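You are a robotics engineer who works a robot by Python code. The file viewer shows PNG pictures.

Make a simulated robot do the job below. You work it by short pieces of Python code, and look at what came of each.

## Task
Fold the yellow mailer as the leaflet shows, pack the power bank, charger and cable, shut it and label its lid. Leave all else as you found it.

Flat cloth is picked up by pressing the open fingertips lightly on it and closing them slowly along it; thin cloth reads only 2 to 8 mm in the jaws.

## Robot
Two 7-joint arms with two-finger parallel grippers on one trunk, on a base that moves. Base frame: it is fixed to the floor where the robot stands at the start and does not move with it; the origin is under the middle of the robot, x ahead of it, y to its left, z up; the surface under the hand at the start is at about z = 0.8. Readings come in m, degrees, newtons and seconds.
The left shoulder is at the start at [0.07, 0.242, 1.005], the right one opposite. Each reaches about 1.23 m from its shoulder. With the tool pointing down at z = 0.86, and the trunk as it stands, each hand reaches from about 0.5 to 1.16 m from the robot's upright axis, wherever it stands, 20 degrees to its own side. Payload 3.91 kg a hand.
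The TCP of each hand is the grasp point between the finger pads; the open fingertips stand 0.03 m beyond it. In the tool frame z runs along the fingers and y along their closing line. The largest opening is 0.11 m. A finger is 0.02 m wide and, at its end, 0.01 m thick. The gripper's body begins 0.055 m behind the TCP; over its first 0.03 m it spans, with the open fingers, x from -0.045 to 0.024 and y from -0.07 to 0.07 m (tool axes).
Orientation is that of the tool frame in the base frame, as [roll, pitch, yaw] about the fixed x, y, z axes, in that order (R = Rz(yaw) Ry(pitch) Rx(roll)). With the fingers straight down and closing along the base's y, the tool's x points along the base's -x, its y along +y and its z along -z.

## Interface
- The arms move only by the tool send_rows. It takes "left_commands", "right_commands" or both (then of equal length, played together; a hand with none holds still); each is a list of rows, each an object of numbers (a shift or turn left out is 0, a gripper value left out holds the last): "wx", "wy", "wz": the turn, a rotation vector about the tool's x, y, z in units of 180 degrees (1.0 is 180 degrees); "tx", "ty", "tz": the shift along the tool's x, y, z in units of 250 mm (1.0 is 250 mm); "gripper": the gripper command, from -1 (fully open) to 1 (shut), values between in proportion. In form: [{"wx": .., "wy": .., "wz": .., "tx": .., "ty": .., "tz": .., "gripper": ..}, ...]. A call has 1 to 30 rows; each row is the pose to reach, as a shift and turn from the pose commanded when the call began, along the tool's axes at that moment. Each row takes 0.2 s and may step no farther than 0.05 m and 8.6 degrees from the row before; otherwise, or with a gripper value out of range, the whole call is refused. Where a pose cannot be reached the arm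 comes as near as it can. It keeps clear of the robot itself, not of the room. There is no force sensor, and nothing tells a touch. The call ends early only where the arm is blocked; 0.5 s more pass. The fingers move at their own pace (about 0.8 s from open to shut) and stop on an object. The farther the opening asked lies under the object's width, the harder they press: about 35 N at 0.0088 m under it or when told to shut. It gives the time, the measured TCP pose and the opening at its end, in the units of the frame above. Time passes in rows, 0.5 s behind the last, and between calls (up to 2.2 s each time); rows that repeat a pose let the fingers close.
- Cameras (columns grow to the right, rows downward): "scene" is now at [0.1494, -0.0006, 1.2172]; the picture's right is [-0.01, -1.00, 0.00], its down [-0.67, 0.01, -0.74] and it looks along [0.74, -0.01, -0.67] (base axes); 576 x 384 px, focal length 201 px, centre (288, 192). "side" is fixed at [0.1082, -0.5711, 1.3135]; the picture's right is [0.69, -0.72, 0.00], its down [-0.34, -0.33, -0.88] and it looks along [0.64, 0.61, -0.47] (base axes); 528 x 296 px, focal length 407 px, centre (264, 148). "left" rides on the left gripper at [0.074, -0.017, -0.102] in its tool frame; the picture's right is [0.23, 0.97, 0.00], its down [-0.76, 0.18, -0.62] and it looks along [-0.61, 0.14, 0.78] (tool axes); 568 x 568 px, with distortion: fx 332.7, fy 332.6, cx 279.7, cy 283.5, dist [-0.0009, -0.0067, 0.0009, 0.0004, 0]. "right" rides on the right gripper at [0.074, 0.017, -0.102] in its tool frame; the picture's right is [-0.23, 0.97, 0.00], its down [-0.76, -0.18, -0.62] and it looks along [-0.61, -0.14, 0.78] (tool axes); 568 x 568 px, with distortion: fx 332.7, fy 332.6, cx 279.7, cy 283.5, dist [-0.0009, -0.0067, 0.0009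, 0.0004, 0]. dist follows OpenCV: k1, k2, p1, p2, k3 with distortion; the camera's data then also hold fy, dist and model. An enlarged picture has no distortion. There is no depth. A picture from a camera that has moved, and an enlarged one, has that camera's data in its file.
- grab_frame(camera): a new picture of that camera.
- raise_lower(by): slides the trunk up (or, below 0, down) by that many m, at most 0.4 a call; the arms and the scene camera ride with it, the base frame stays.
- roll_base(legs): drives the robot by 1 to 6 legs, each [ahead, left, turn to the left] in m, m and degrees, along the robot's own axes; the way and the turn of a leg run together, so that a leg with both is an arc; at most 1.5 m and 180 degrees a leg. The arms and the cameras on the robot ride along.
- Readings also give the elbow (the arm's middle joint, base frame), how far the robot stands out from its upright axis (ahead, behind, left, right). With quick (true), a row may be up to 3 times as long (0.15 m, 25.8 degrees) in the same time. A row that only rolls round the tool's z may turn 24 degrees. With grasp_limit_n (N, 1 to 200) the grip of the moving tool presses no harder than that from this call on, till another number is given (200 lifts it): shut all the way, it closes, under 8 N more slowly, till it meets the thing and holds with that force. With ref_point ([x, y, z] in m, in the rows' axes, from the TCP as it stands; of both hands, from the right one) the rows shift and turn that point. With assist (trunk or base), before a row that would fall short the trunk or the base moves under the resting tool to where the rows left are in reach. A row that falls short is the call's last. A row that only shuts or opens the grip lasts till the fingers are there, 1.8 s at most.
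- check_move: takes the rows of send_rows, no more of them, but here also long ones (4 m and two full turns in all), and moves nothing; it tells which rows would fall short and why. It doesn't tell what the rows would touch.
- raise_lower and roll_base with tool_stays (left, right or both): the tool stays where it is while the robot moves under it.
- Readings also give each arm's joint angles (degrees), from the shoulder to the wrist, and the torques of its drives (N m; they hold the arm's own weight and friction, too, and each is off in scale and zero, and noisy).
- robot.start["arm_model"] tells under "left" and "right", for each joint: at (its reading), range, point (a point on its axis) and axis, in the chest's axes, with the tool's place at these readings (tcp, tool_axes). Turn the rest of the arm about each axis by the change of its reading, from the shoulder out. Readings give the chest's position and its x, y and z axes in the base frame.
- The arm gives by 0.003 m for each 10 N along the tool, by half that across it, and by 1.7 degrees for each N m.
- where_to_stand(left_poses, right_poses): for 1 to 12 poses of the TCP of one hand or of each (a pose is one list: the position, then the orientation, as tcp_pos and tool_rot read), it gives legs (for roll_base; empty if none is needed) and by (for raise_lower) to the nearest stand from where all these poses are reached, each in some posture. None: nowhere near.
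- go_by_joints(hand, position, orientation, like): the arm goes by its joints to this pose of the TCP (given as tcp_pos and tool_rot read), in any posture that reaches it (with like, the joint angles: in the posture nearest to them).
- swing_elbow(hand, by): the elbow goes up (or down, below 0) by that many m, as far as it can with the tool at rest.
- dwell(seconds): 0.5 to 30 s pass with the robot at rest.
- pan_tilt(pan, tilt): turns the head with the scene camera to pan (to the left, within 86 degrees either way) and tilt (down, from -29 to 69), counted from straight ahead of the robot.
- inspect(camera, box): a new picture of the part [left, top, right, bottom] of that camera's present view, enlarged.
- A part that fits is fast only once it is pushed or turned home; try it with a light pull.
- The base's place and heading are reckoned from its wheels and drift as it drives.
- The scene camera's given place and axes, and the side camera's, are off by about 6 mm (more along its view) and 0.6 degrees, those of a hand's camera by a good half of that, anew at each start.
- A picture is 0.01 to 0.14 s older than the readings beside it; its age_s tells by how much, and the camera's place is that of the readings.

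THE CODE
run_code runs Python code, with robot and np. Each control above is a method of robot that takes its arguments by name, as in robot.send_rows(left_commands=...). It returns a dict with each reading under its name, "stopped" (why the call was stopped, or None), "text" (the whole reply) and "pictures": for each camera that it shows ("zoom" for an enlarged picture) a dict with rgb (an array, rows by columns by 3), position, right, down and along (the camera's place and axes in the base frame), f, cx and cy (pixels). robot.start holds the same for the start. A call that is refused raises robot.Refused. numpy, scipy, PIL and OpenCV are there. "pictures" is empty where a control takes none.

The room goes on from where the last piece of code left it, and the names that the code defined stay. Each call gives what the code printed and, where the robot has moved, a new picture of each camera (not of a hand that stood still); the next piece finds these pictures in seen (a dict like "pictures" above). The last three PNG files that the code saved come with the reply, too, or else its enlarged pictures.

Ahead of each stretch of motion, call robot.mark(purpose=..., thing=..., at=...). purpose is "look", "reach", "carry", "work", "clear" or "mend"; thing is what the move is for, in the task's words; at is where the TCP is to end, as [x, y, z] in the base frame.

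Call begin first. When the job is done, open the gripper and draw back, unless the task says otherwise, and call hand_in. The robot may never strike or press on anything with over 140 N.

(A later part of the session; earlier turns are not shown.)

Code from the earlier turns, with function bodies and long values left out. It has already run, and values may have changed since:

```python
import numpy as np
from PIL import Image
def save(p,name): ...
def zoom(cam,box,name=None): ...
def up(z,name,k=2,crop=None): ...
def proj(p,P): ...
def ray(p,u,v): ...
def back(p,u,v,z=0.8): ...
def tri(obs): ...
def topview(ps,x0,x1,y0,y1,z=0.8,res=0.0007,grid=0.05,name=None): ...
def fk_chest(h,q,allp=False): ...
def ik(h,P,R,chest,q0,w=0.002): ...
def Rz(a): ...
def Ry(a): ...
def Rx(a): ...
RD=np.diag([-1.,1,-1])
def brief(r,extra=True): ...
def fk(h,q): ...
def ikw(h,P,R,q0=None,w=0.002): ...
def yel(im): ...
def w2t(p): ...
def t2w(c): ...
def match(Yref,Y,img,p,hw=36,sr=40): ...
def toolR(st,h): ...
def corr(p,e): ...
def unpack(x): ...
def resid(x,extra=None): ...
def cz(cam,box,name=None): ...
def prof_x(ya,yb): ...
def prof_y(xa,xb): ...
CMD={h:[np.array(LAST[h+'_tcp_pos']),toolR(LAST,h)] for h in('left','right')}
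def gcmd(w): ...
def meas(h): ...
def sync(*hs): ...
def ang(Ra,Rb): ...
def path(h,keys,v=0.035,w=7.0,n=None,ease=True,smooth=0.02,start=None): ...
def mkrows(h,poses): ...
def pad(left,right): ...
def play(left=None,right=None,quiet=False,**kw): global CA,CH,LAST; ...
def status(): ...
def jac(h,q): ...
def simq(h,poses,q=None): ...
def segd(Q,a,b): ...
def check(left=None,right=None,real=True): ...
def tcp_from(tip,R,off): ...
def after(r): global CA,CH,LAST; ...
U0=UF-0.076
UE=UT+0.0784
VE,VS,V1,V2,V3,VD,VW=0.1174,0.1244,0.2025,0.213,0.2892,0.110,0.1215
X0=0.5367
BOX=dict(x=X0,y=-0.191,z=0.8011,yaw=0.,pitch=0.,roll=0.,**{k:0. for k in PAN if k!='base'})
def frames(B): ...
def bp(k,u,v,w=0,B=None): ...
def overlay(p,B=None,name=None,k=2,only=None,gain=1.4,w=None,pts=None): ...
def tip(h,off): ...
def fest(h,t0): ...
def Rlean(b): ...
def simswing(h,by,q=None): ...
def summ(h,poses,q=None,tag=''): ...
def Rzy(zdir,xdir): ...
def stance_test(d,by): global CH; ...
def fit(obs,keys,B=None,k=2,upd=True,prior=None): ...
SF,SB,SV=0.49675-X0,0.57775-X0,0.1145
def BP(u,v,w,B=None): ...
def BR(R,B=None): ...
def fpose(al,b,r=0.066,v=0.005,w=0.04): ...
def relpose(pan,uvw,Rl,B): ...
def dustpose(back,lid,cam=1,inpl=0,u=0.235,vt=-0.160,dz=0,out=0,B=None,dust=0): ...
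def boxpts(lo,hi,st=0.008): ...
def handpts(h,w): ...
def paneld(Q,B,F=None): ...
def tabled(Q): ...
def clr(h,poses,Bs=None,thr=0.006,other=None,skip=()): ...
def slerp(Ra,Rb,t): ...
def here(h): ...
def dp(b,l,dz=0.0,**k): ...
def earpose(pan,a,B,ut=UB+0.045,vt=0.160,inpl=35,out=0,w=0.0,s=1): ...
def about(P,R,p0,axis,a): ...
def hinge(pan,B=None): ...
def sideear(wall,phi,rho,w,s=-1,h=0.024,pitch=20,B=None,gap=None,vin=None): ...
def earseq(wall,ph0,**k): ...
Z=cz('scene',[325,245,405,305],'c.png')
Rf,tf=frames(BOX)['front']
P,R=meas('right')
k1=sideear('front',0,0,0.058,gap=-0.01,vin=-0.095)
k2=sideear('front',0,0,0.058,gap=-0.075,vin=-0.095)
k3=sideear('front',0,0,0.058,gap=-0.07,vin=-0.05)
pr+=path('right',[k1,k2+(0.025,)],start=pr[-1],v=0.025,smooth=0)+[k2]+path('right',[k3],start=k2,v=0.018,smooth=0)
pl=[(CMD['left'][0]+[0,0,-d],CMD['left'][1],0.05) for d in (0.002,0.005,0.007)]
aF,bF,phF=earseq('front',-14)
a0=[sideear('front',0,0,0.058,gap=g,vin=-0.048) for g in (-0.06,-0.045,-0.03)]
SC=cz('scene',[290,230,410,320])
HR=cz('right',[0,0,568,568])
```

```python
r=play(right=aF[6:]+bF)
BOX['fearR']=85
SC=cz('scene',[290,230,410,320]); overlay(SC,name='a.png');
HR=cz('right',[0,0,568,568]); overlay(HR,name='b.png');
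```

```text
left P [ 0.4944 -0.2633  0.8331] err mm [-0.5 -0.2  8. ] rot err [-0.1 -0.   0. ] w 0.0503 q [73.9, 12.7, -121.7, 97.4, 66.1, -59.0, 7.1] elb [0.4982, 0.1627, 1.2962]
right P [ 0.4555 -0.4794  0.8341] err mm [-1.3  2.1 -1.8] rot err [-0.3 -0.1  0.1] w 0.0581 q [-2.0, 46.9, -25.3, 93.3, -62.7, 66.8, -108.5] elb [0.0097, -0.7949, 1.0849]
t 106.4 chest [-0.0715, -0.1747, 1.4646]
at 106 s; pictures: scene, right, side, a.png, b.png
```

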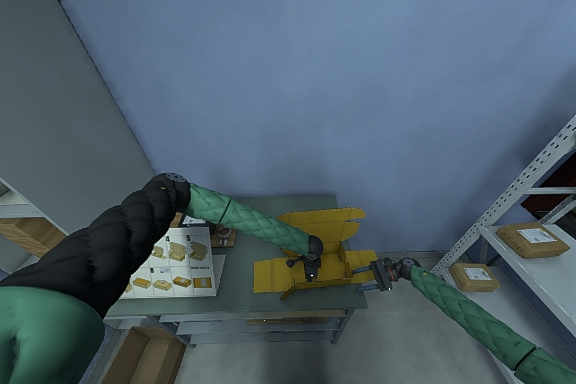

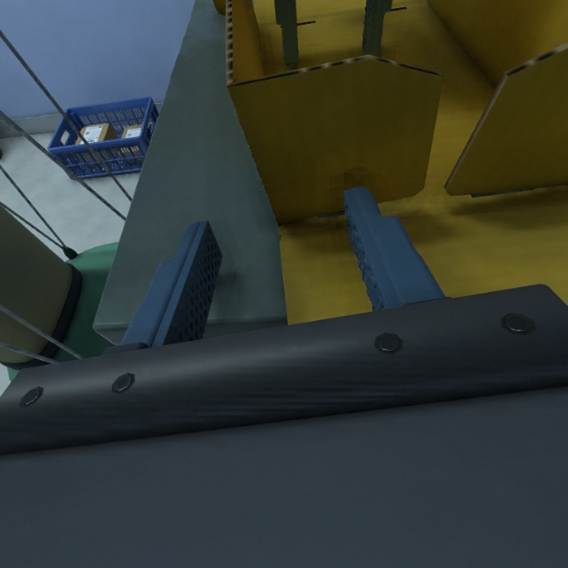

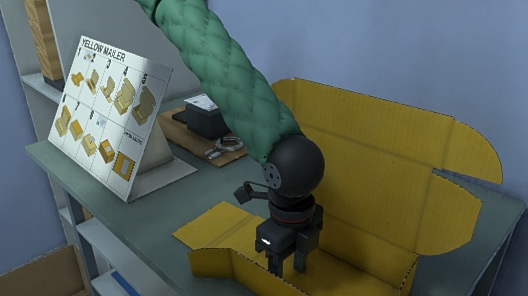

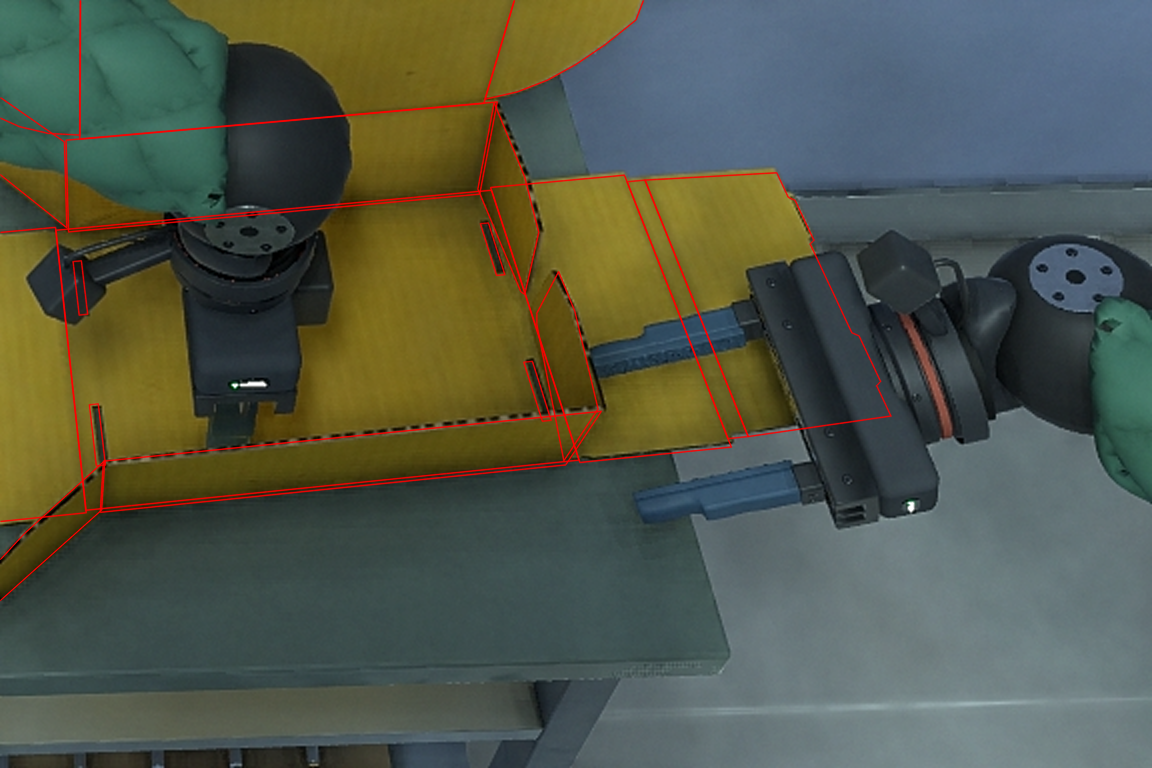

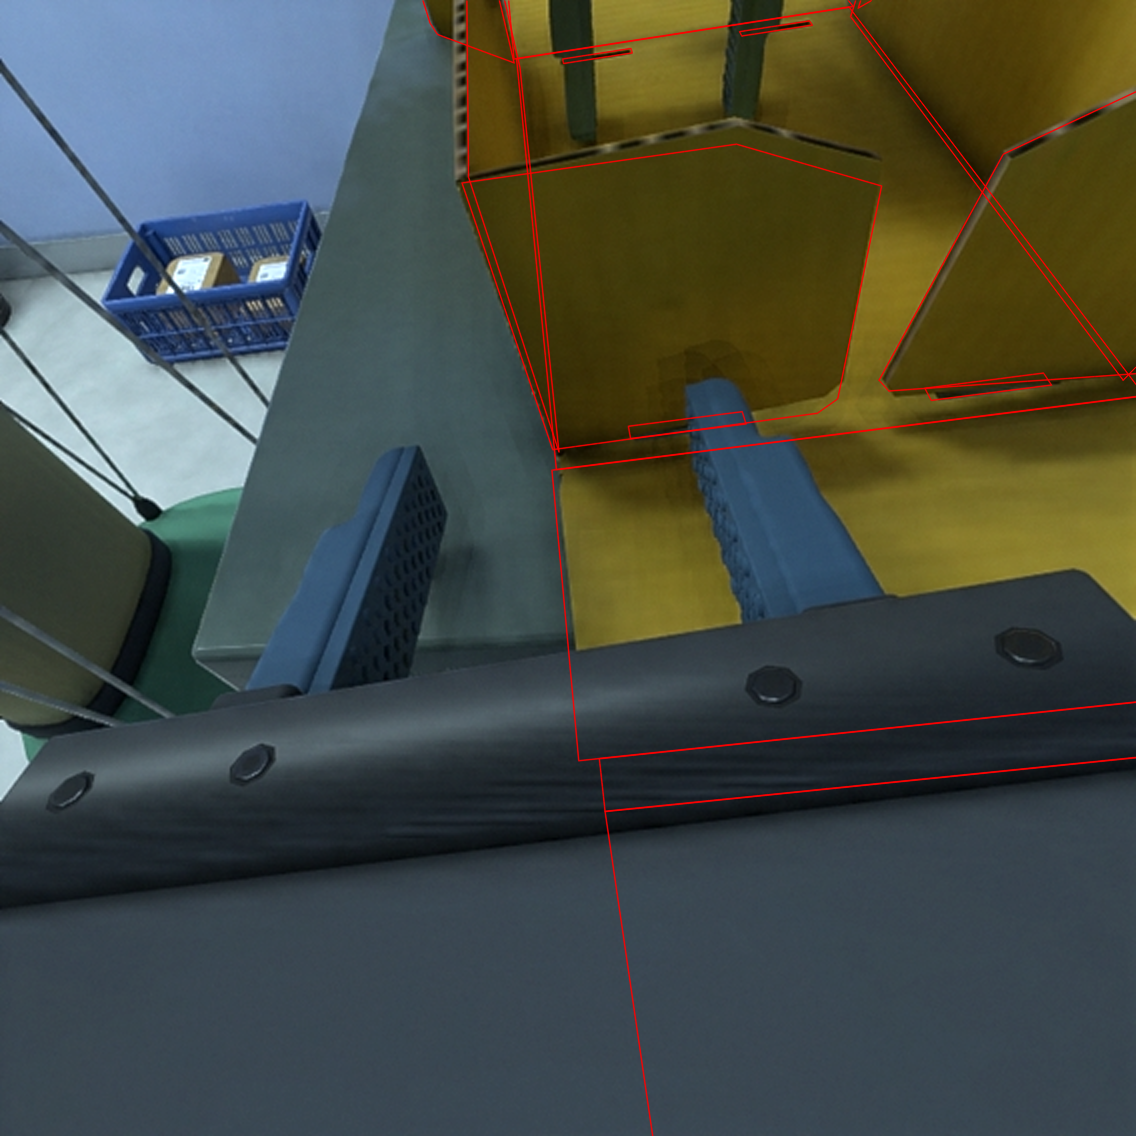

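```python
sync('right')
fit([(HR,'fearR',(.400-X0,-.1903,0),(880,158)),(HR,'fearR',(.3875-X0,-.165,0),(737,121)),(HR,'front',(U0,-VE,0),(459,181)),(SC,'front',(U0,-VE,0),(601,409)),(SC,'fearR',(.400-X0,-.1903,0),(555,270))],['front','fearR'])
def sidepose(q,z,lean,w,s=-1,u=-0.004,roll=0,B=None):
    """pad corner of the inner finger A at (q outward from the side crease, z up); hand leans outward by lean"""
    B=B or BOX; R=BR(Rx(-s*lean)@RD@Rz(roll),B); sy=-s   # finger A is on tool sy side
    return (tcp_from(BP(u,s*(VS+q),z,B),R,[0,sy*w/2,0.03]),R,w)
def wallseq(s=-1,lean0=50,roll0=0,**k):
    seq=[];st=[]
    for th in (-13,-4,6,17,29,41,53,65,76,85):
        f=np.clip((th+13)/98,0,1); r=0.150-0.024*np.clip((th-6)/50,0,1)
        seq.append(sidepose(r*np.cos(np.radians(th))+0.008*np.clip(th/60,0,1),r*np.sin(np.radians(th)),lean0+(22-lean0)*f,0.02+0.02*f,s,roll=roll0*(1-f),**k)); st.append((max(th,0),0,0))
    for ps,ln,w in ((8,20,.046),(26,18,.052),(45,16,.058),(64,14,.062),(82,12,.064)):
        seq.append(sidepose(-0.004-0.05*np.sin(np.radians(ps))+0.009*np.cos(np.radians(ps)),0.080+0.046*np.cos(np.radians(ps))+0.002,ln,w,s,**k)); st.append((91,ps*0.8,ps*0.2))
    return seq,st
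for lean0,roll0 in ((50,0),(50,30),(50,-30),(40,0)):
    seq,st=wallseq(lean0=lean0,roll0=roll0)
    pre=sidepose(0.195,0.0,lean0,0.02,roll=roll0)
    a=path('right',[(CMD['right'][0]+[0.0,-0.07,0.025],slerp(CMD['right'][1],pre[1],0.3),0.04),(pre[0]+[0,0,0.03],pre[1],0.02),pre,sidepose(0.18,-0.035,lean0,0.02,roll=roll0)],v=0.03,smooth=0.008)
    summ('right',a+seq,tag=str((lean0,roll0)))
```

```text
{'front': (83.1577, 0.1799), 'fearR': (88.2447, 0.3286)} res mm [2.3 2.1 0.3 0.4 1.5]
(50, 0) right 32 end [  44.   55.  -75.  111. -115.   68. -130.] margin [58. 21. 43. 22. 49. 35.  1.] err 0.817 elb [ 0.23 -0.84  1.23] leaf 0.489 maxstep 89.0
(50, 30) right 27 end [  20.   46.  -43.  111. -124.   84. -140.] margin [ 64.  69. 104.  32.  40.  31.   7.] err 0.0 elb [ 0.15 -0.79  1.1 ] leaf 0.489 maxstep 7.0
(50, -30) right 36 end [  44.   55.  -76.  111. -115.   68. -130.] margin [63. 53. 58. 25. 49. 13.  0.] err 0.444 elb [ 0.23 -0.84  1.23] leaf 0.489 maxstep 78.0
(40, 0) right 32 end [  30.   52.  -58.  111. -119.   76. -135.] margin [65. 70. 89. 32. 45. 37.  0.] err 0.14 elb [ 0.19 -0.82  1.16] leaf 0.489 maxstep 26.0
at 106 s; pictures: none, as the robot has not moved
```

```python
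seq,st=wallseq(lean0=50,roll0=45)
pre=sidepose(0.198,0.005,50,0.02,roll=45)
a=path('right',[(CMD['right'][0]+[0.005,-0.07,0.02],slerp(CMD['right'][1],pre[1],0.4),0.035),(pre[0]+[0,0.015,0.03],pre[1],0.02),pre+(0.018,),sidepose(0.188,-0.036,50,0.02,roll=45)+(0.018,),sidepose(0.15,-0.040,50,0.02,roll=45)+(0.018,)],v=0.033,smooth=0.004)
summ('right',a+seq); clr('right',a,thr=0.01)
Bs=[dict(BOX,outR=o,brgR=b,innR=i) for o,b,i in st]
clr('right',seq,Bs,skip=('f:innR',),other=[here('left')])
robot.mark(purpose='reach',thing='right side wall of the mailer',at=[float(x) for x in a[-1][0]])
r=play(right=a)
SC=cz('scene',[290,230,425,320]); overlay(SC,name='a.png');
HR=cz('right',[0,0,568,568]); overlay(HR,name='b.png');
```

```text
right 30 end [  21.   47.  -44.  111. -124.   84. -139.] margin [ 65.  70. 103.  32.  40.  31.  22.] err 0.0 elb [ 0.15 -0.79  1.11] leaf 0.489 maxstep 6.0
right 13 f+:innR 6
right 14 f+:innR 2
left P [ 0.4944 -0.2633  0.8331] err mm [-0.5 -0.2  8. ] rot err [-0.2 -0.   0. ] w 0.0503 q [73.9, 12.8, -121.7, 97.5, 66.0, -59.0, 7.2] elb [0.4982, 0.1627, 1.2962]
right P [ 0.5303 -0.6127  0.7759] err mm [ 1.4 -1.6  0.9] rot err [ 0.1 -0.   0. ] w 0.0203 q [8.2, 47.5, -27.1, 78.3, -78.1, 73.4, -147.6] elb [0.0769, -0.7998, 1.0981]
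t 110.0 chest [-0.0704, -0.1756, 1.4644]
at 110 s; pictures: scene, right, side, a.png, b.png
```

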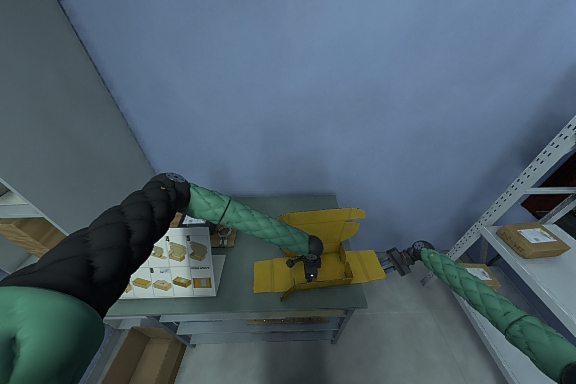

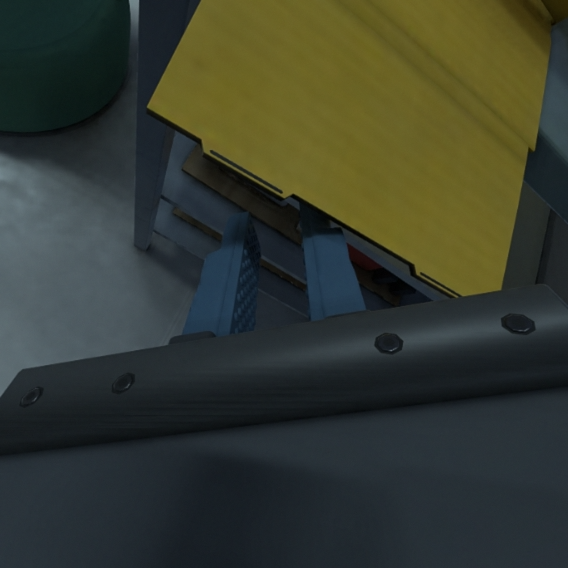

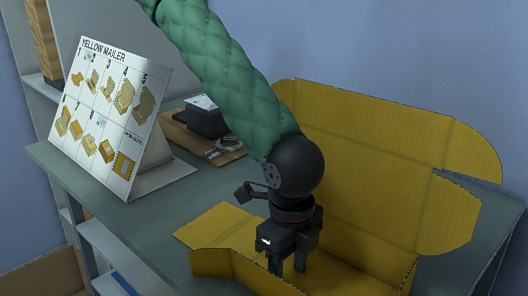

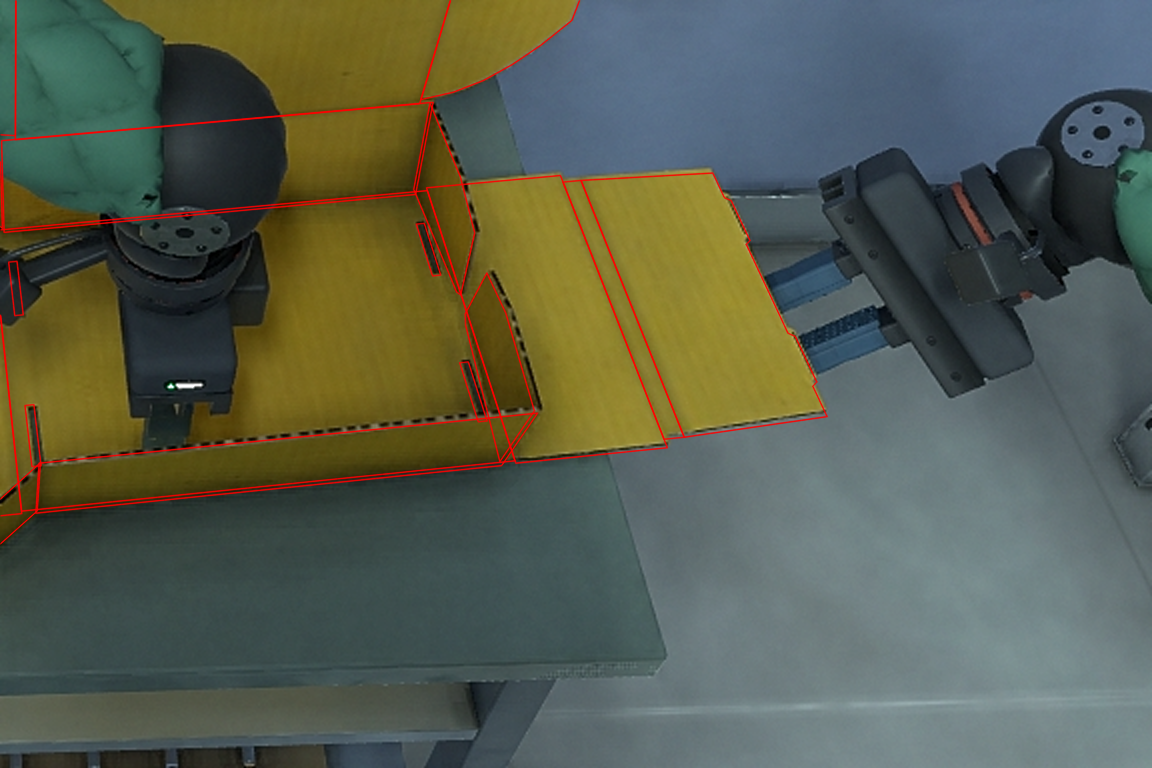

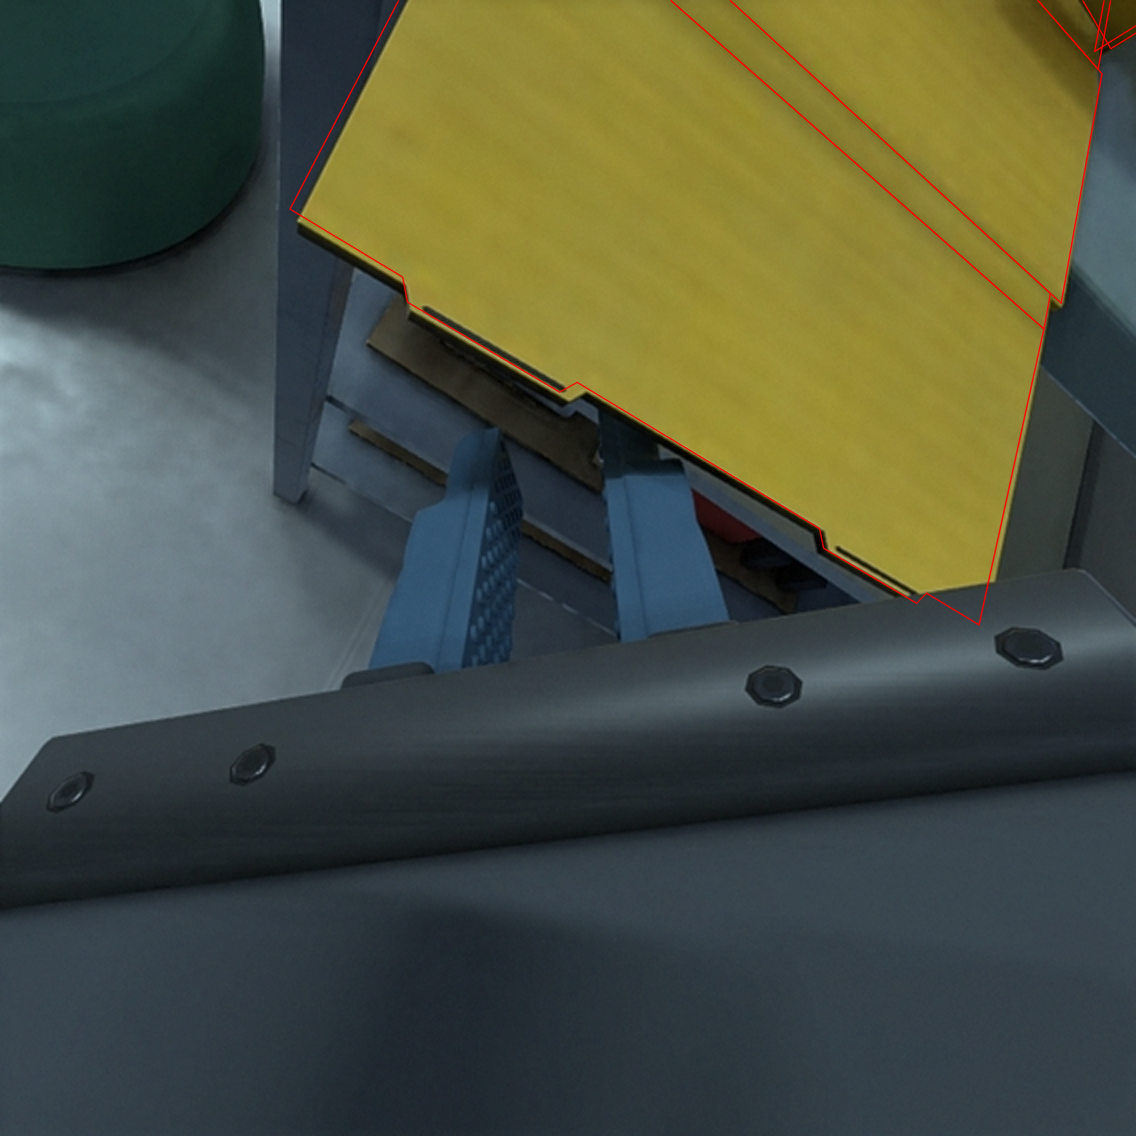

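```python
sync('right')
robot.mark(purpose='work',thing='right side wall of the mailer',at=[float(x) for x in seq[10][0]])
r=play(right=seq[:11])
BOX.update(outR=80,brgR=12,innR=10)
SC=cz('scene',[290,220,425,310]); overlay(SC,name='a.png');
HR=cz('right',[0,0,568,568]); overlay(HR,name='b.png');
```

```text
left P [ 0.4945 -0.2633  0.8331] err mm [-0.4 -0.2  8. ] rot err [-0.2 -0.   0. ] w 0.0503 q [73.9, 12.7, -121.7, 97.6, 66.0, -59.1, 7.2] elb [0.4963, 0.1576, 1.2981]
right P [ 0.5256 -0.4623  0.9494] err mm [0.2 1.  0.4] rot err [-0.3 -0.   0.2] w 0.0455 q [18.4, 52.5, -38.1, 112.9, -112.5, 79.7, -144.6] elb [0.126, -0.8305, 1.1466]
t 112.6 chest [-0.0709, -0.1741, 1.4641]
at 113 s; pictures: scene, right, side, a.png, b.png
```

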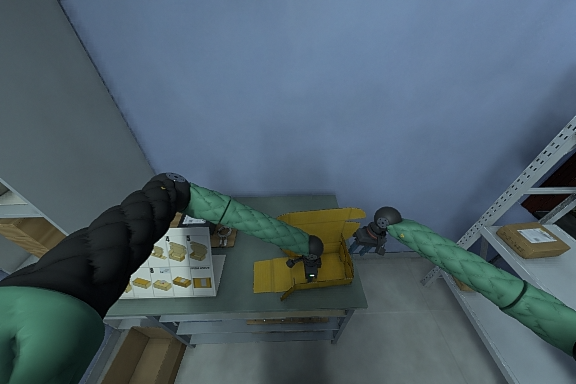

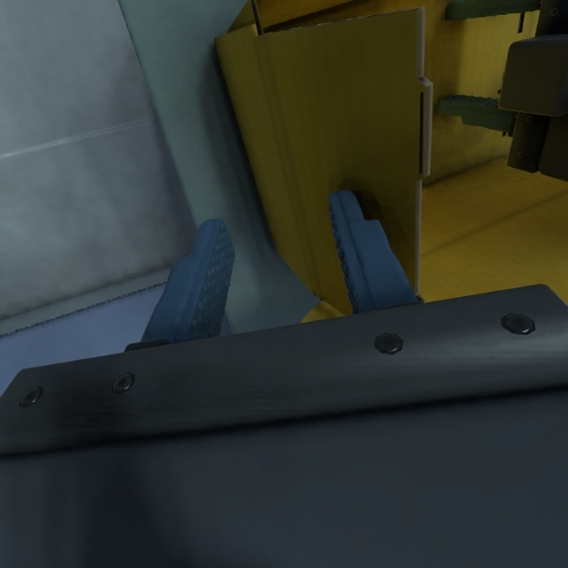

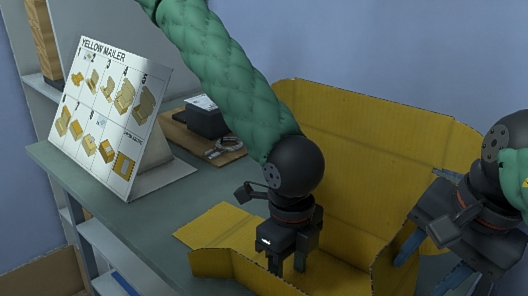

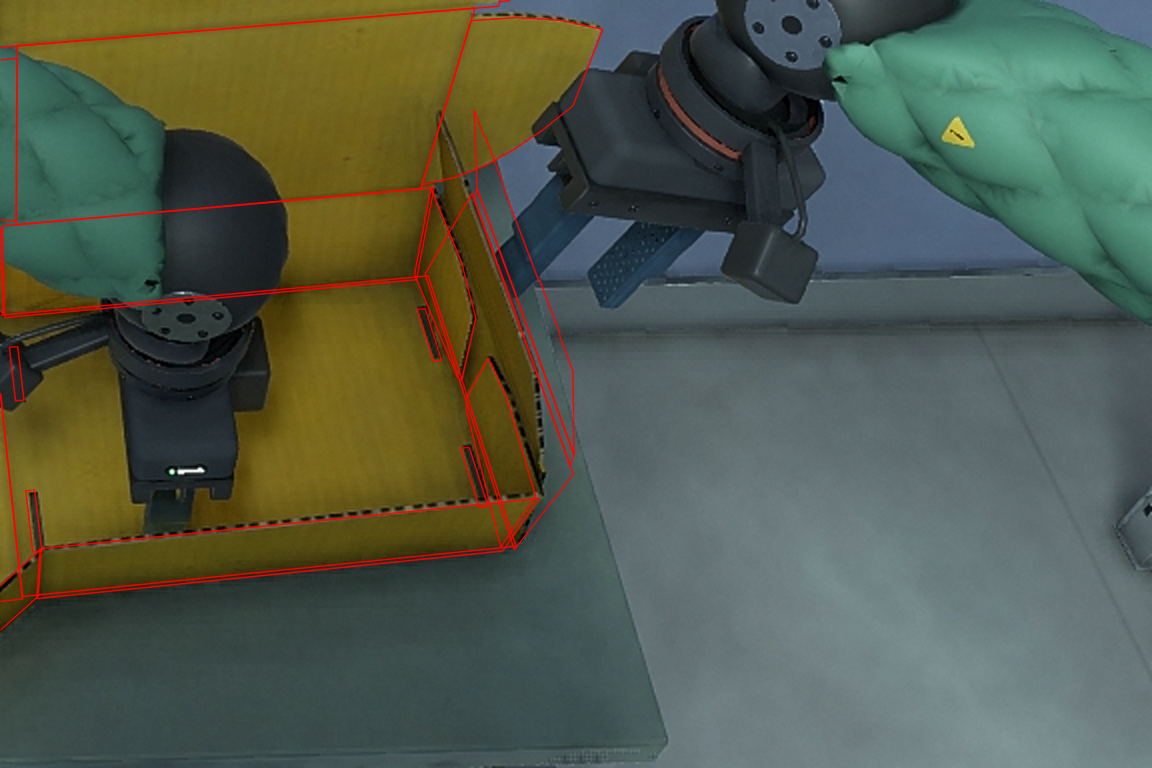

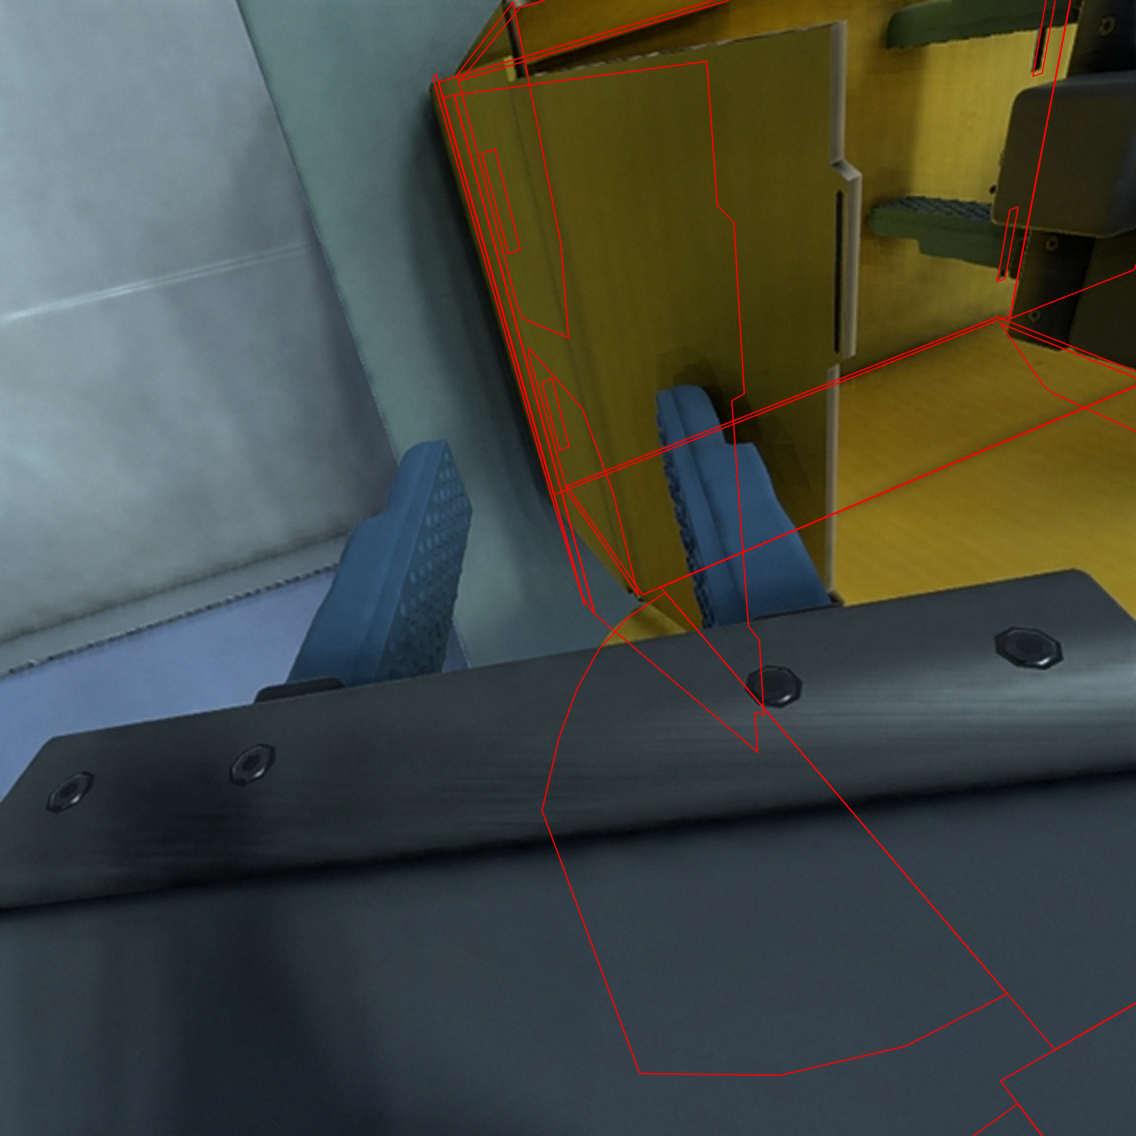

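```python
fit([(HR,'innR',(.466-X0,-V3),(833,22)),(HR,'outR',(.4587-X0,-V1),(507,62)),(SC,'innR',(.608-X0,-V3,0),(440,113))],['outR','brgR'])
robot.mark(purpose='work',thing='right inner wall of the mailer',at=[float(x) for x in seq[-1][0]])
r=play(right=seq[11:]+[sidepose(-0.055,0.079,10,0.064)])
BOX.update(outR=91,brgR=50,innR=40)
SC=cz('scene',[290,220,410,300]); overlay(SC,name='a.png');
HR=cz('right',[0,0,568,568]); overlay(HR,name='b.png');
```

```text
{'outR': (91.2392, 0.3732), 'brgR': (2.8272, 0.7715)} res mm [0.8 2.  0.6]
left P [ 0.4945 -0.2633  0.8331] err mm [-0.4 -0.2  8. ] rot err [-0.2 -0.  -0.1] w 0.0503 q [73.9, 12.7, -121.7, 97.5, 66.0, -59.1, 7.2] elb [0.4963, 0.1576, 1.2981]
right P [ 0.5224 -0.416   0.9029] err mm [ 0.4 -0.7 -1.2] rot err [-0.   0.2  0.3] w 0.0645 q [20.8, 46.7, -45.1, 111.8, -125.7, 84.7, -138.6] elb [0.1526, -0.7865, 1.1109]
t 114.4 chest [-0.0709, -0.1737, 1.4645]
at 114 s; pictures: scene, right, side, a.png, b.png
```

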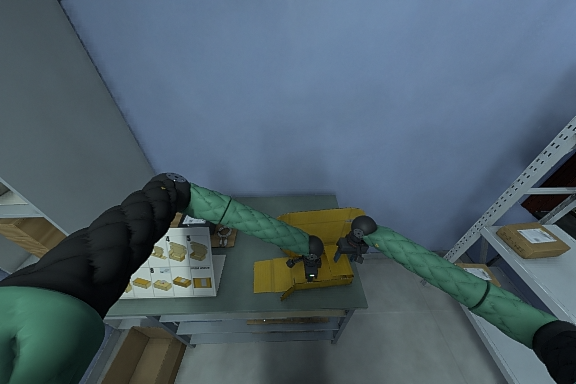

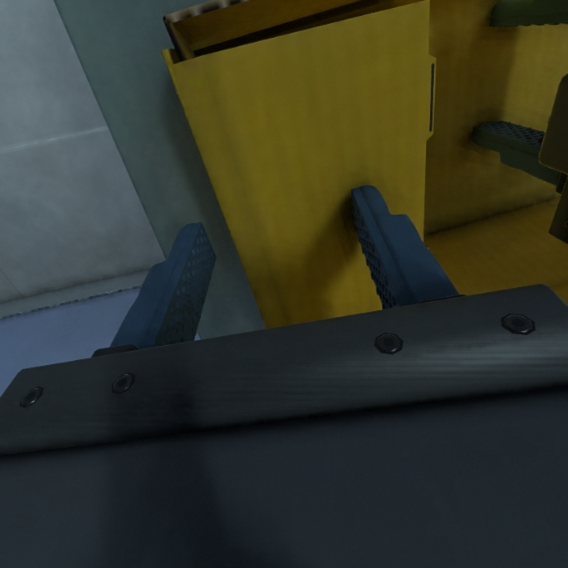

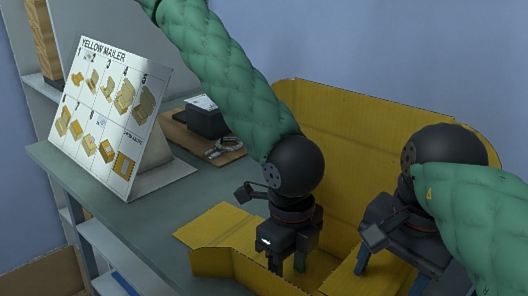

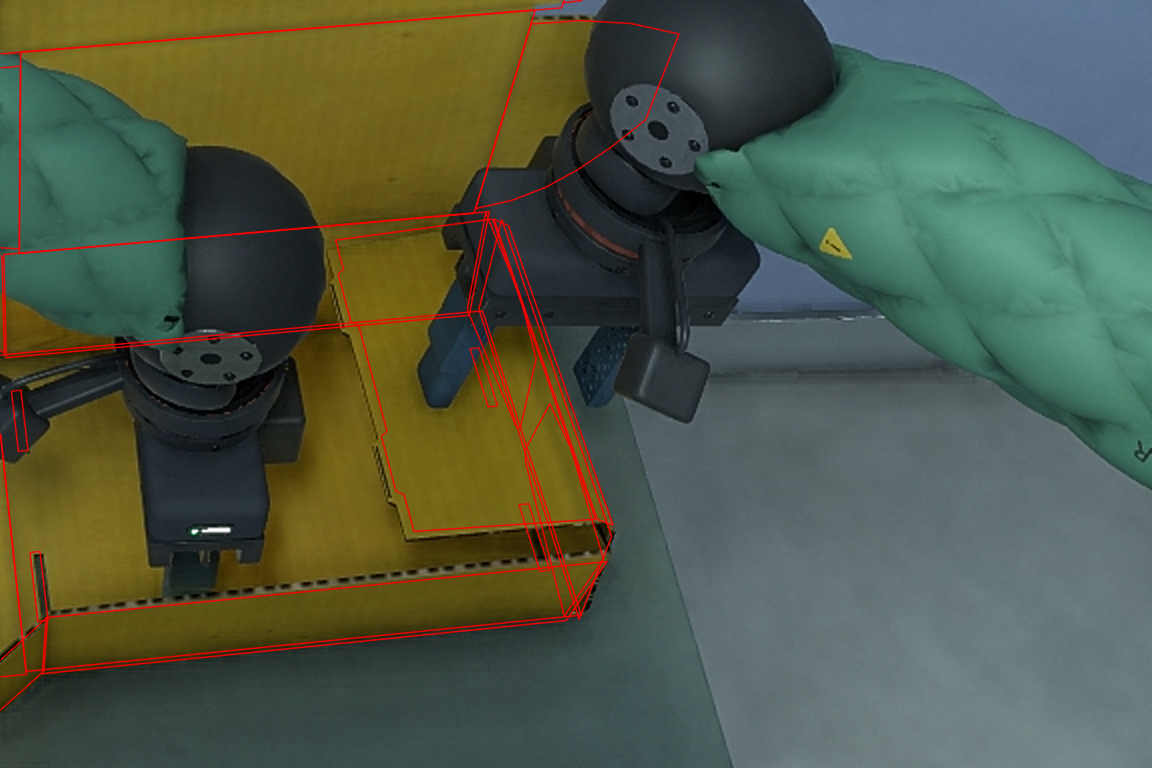

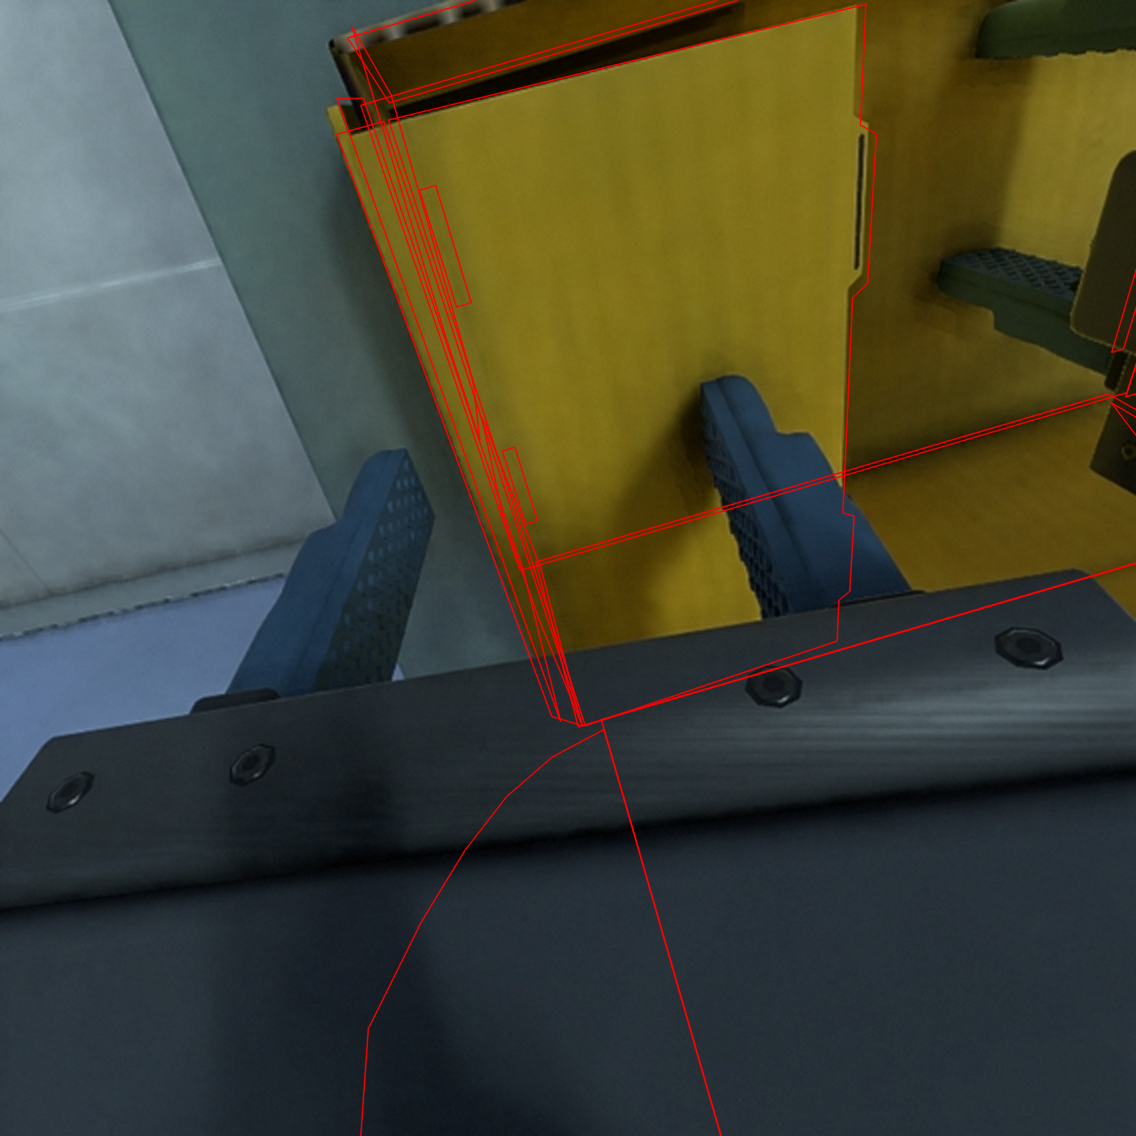

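```python
Z=cz('right',[140,0,400,130]); im=np.clip(Z['rgb']*2.5,0,255).astype(np.uint8); Image.fromarray(im).resize((1136,1136),Image.LANCZOS).save('a.png')
Z2=cz('scene',[325,268,365,295]); im=np.clip(Z2['rgb']*2,0,255).astype(np.uint8); Image.fromarray(im).resize((1152,768),Image.LANCZOS).save('b.png')
```

```text
at 114 s; pictures: a.png, b.png
```

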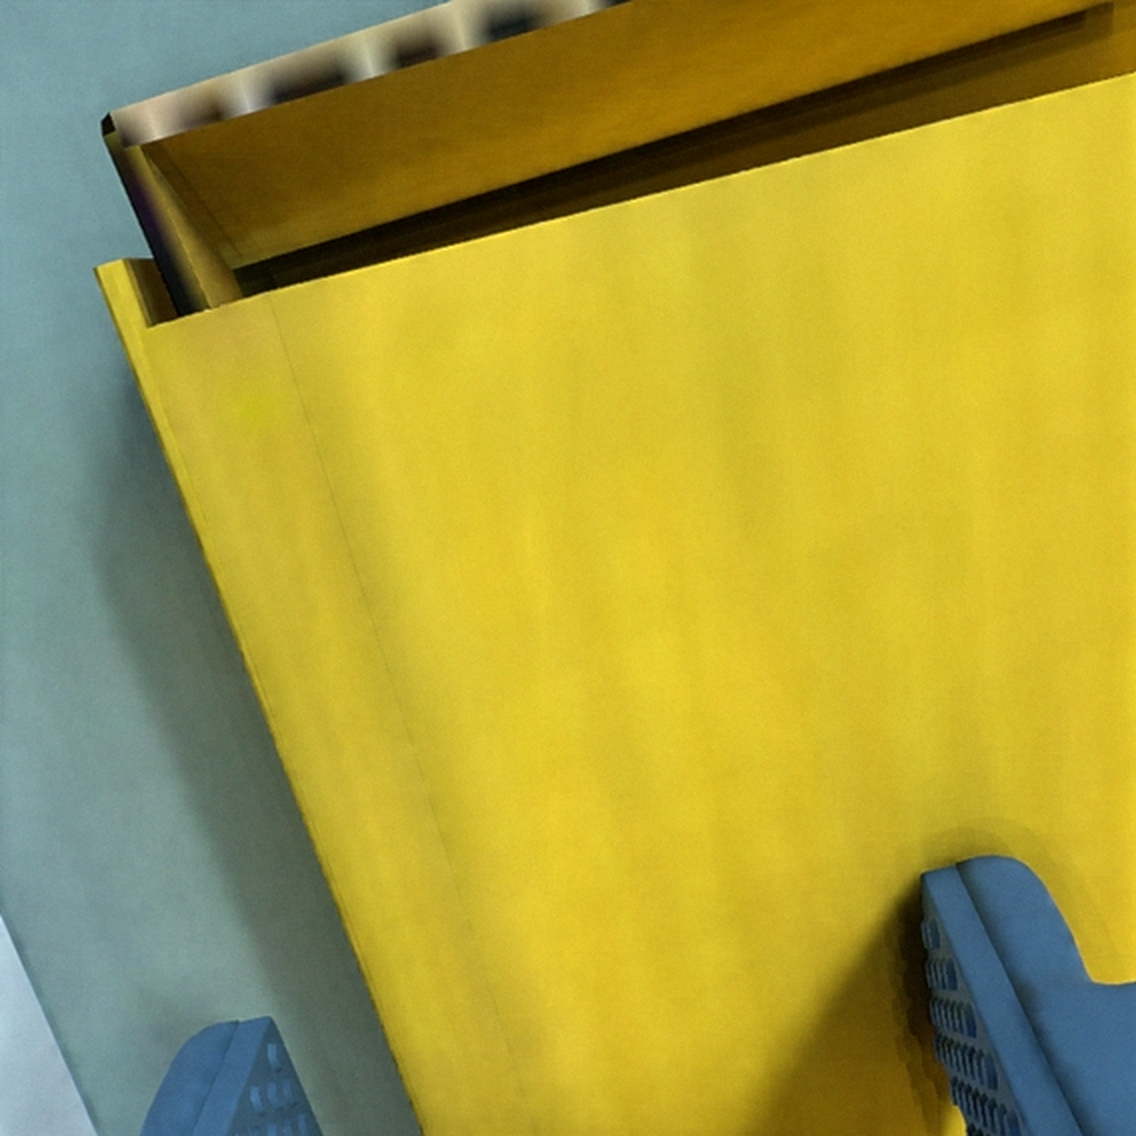

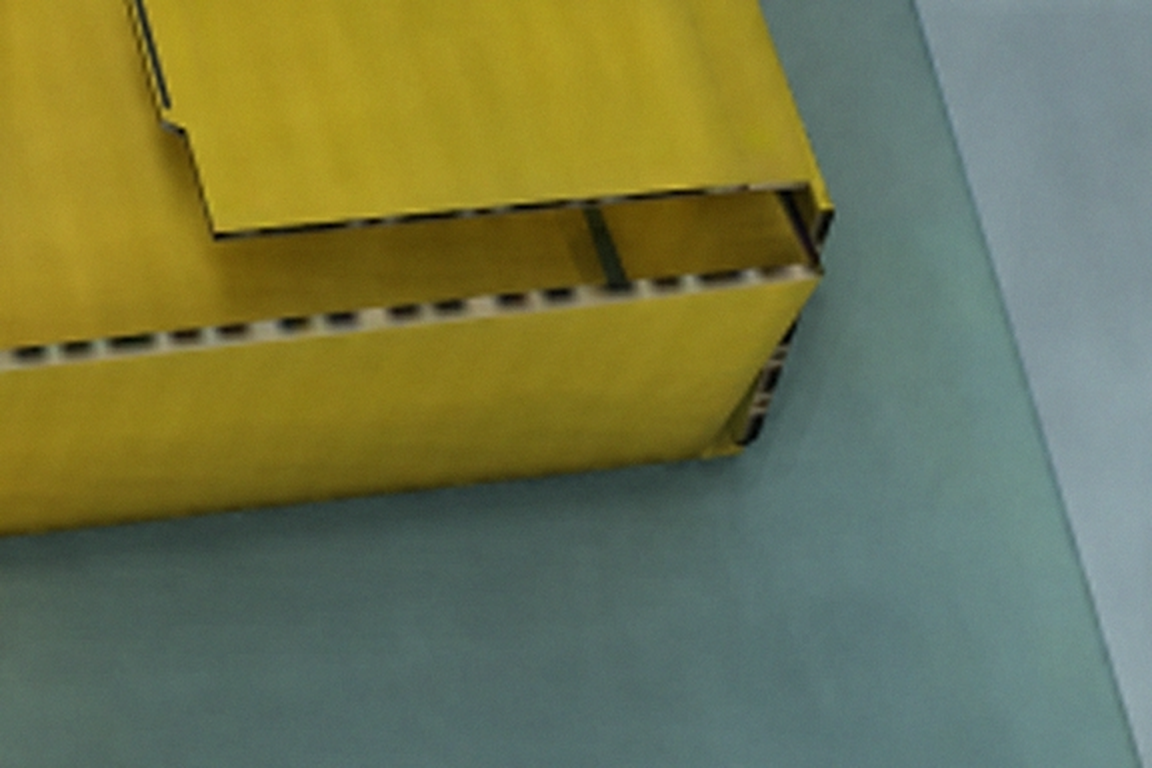

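```python
ph3=[(-0.055,0.069,8,0.060),(-0.053,0.058,5,0.056),(-0.049,0.046,3,0.052),(-0.044,0.034,1,0.046),(-0.037,0.023,0,0.039),(-0.030,0.015,0,0.031),(-0.023,0.011,0,0.024),(-0.017,0.009,0,0.018),(-0.013,0.008,0,0.0135),(-0.0112,0.008,0,0.0115),(-0.0112,0.008,0,0.0115)]
p3=[sidepose(*a) for a in ph3]
clr('right',p3,dict(BOX,outR=90,brgR=90,innR=90),skip=('f:innR','f:outR','f:brgR','f:fearR','f:bearR'),other=[here('left')])
robot.mark(purpose='work',thing='right inner wall of the mailer',at=[float(x) for x in p3[-1][0]])
r=play(right=p3); print(r['text'])
BOX.update(outR=90,brgR=90,innR=90)
SC=cz('scene',[300,235,390,295]); overlay(SC,name='a.png');
HR=cz('right',[0,0,568,568]); overlay(HR,name='b.png',gain=2);
```

```text
left P [ 0.4944 -0.2631  0.8331] err mm [-0.5  0.   8. ] rot err [-0.  0.  0.] w 0.0502 q [73.9, 12.6, -121.7, 97.5, 66.1, -59.2, 7.2] elb [0.4963, 0.1576, 1.2981]
right P [ 0.5238 -0.429   0.8412] err mm [ 0.9 -0.9  2.1] rot err [-0.5  0.1  0.3] w 0.0134 q [21.6, 44.4, -50.7, 106.7, -136.3, 86.3, -137.4] elb [0.16, -0.7715, 1.0967]
t 116.7 chest [-0.0709, -0.1737, 1.4645]
clock: 116.7
left_tcp_pos: [0.4944, -0.2631, 0.8331]
left_tool_rot: [-180.0, -0.4, 91.0]
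left_gripper_width: 0.0502
left_joint angles: [73.9, 12.6, -121.7, 97.5, 66.1, -59.2, 7.2]
left_joint torques: [39.34, -1.28, 12.63, -0.56, -0.86, 0.57, -0.22]
left_elbow: [0.4963, 0.1576, 1.2981]
right_tcp_pos: [0.5238, -0.429, 0.8412]
right_tool_rot: [-179.5, -0.1, -175.6]
right_gripper_width: 0.0134
right_joint angles: [21.6, 44.4, -50.7, 106.7, -136.3, 86.3, -137.4]
right_joint torques: [19.02, 9.09, 14.85, 12.47, 0.97, -0.12, 0.6]
right_elbow: [0.16, -0.7715, 1.0967]
right joints allow a turn about the tool's z of: [340.0, -40.0]
trunk travel left (down, up): [-0.91, 0.03]
robot x, y, heading: [-0.0802, -0.1696, 0.2]
stands out: [0.677, 0.27, 0.413, 0.702]
chest position: [-0.0709, -0.1737, 1.4645]
chest axes: [[1.0, -0.0006, -0.0073], [0.0006, 1.0, 0.0024], [0.0073, -0.0024, 1.0]]
head pan, tilt: [-0.8, 41.4]
at 117 s; pictures: scene, right, side, a.png, b.png
```

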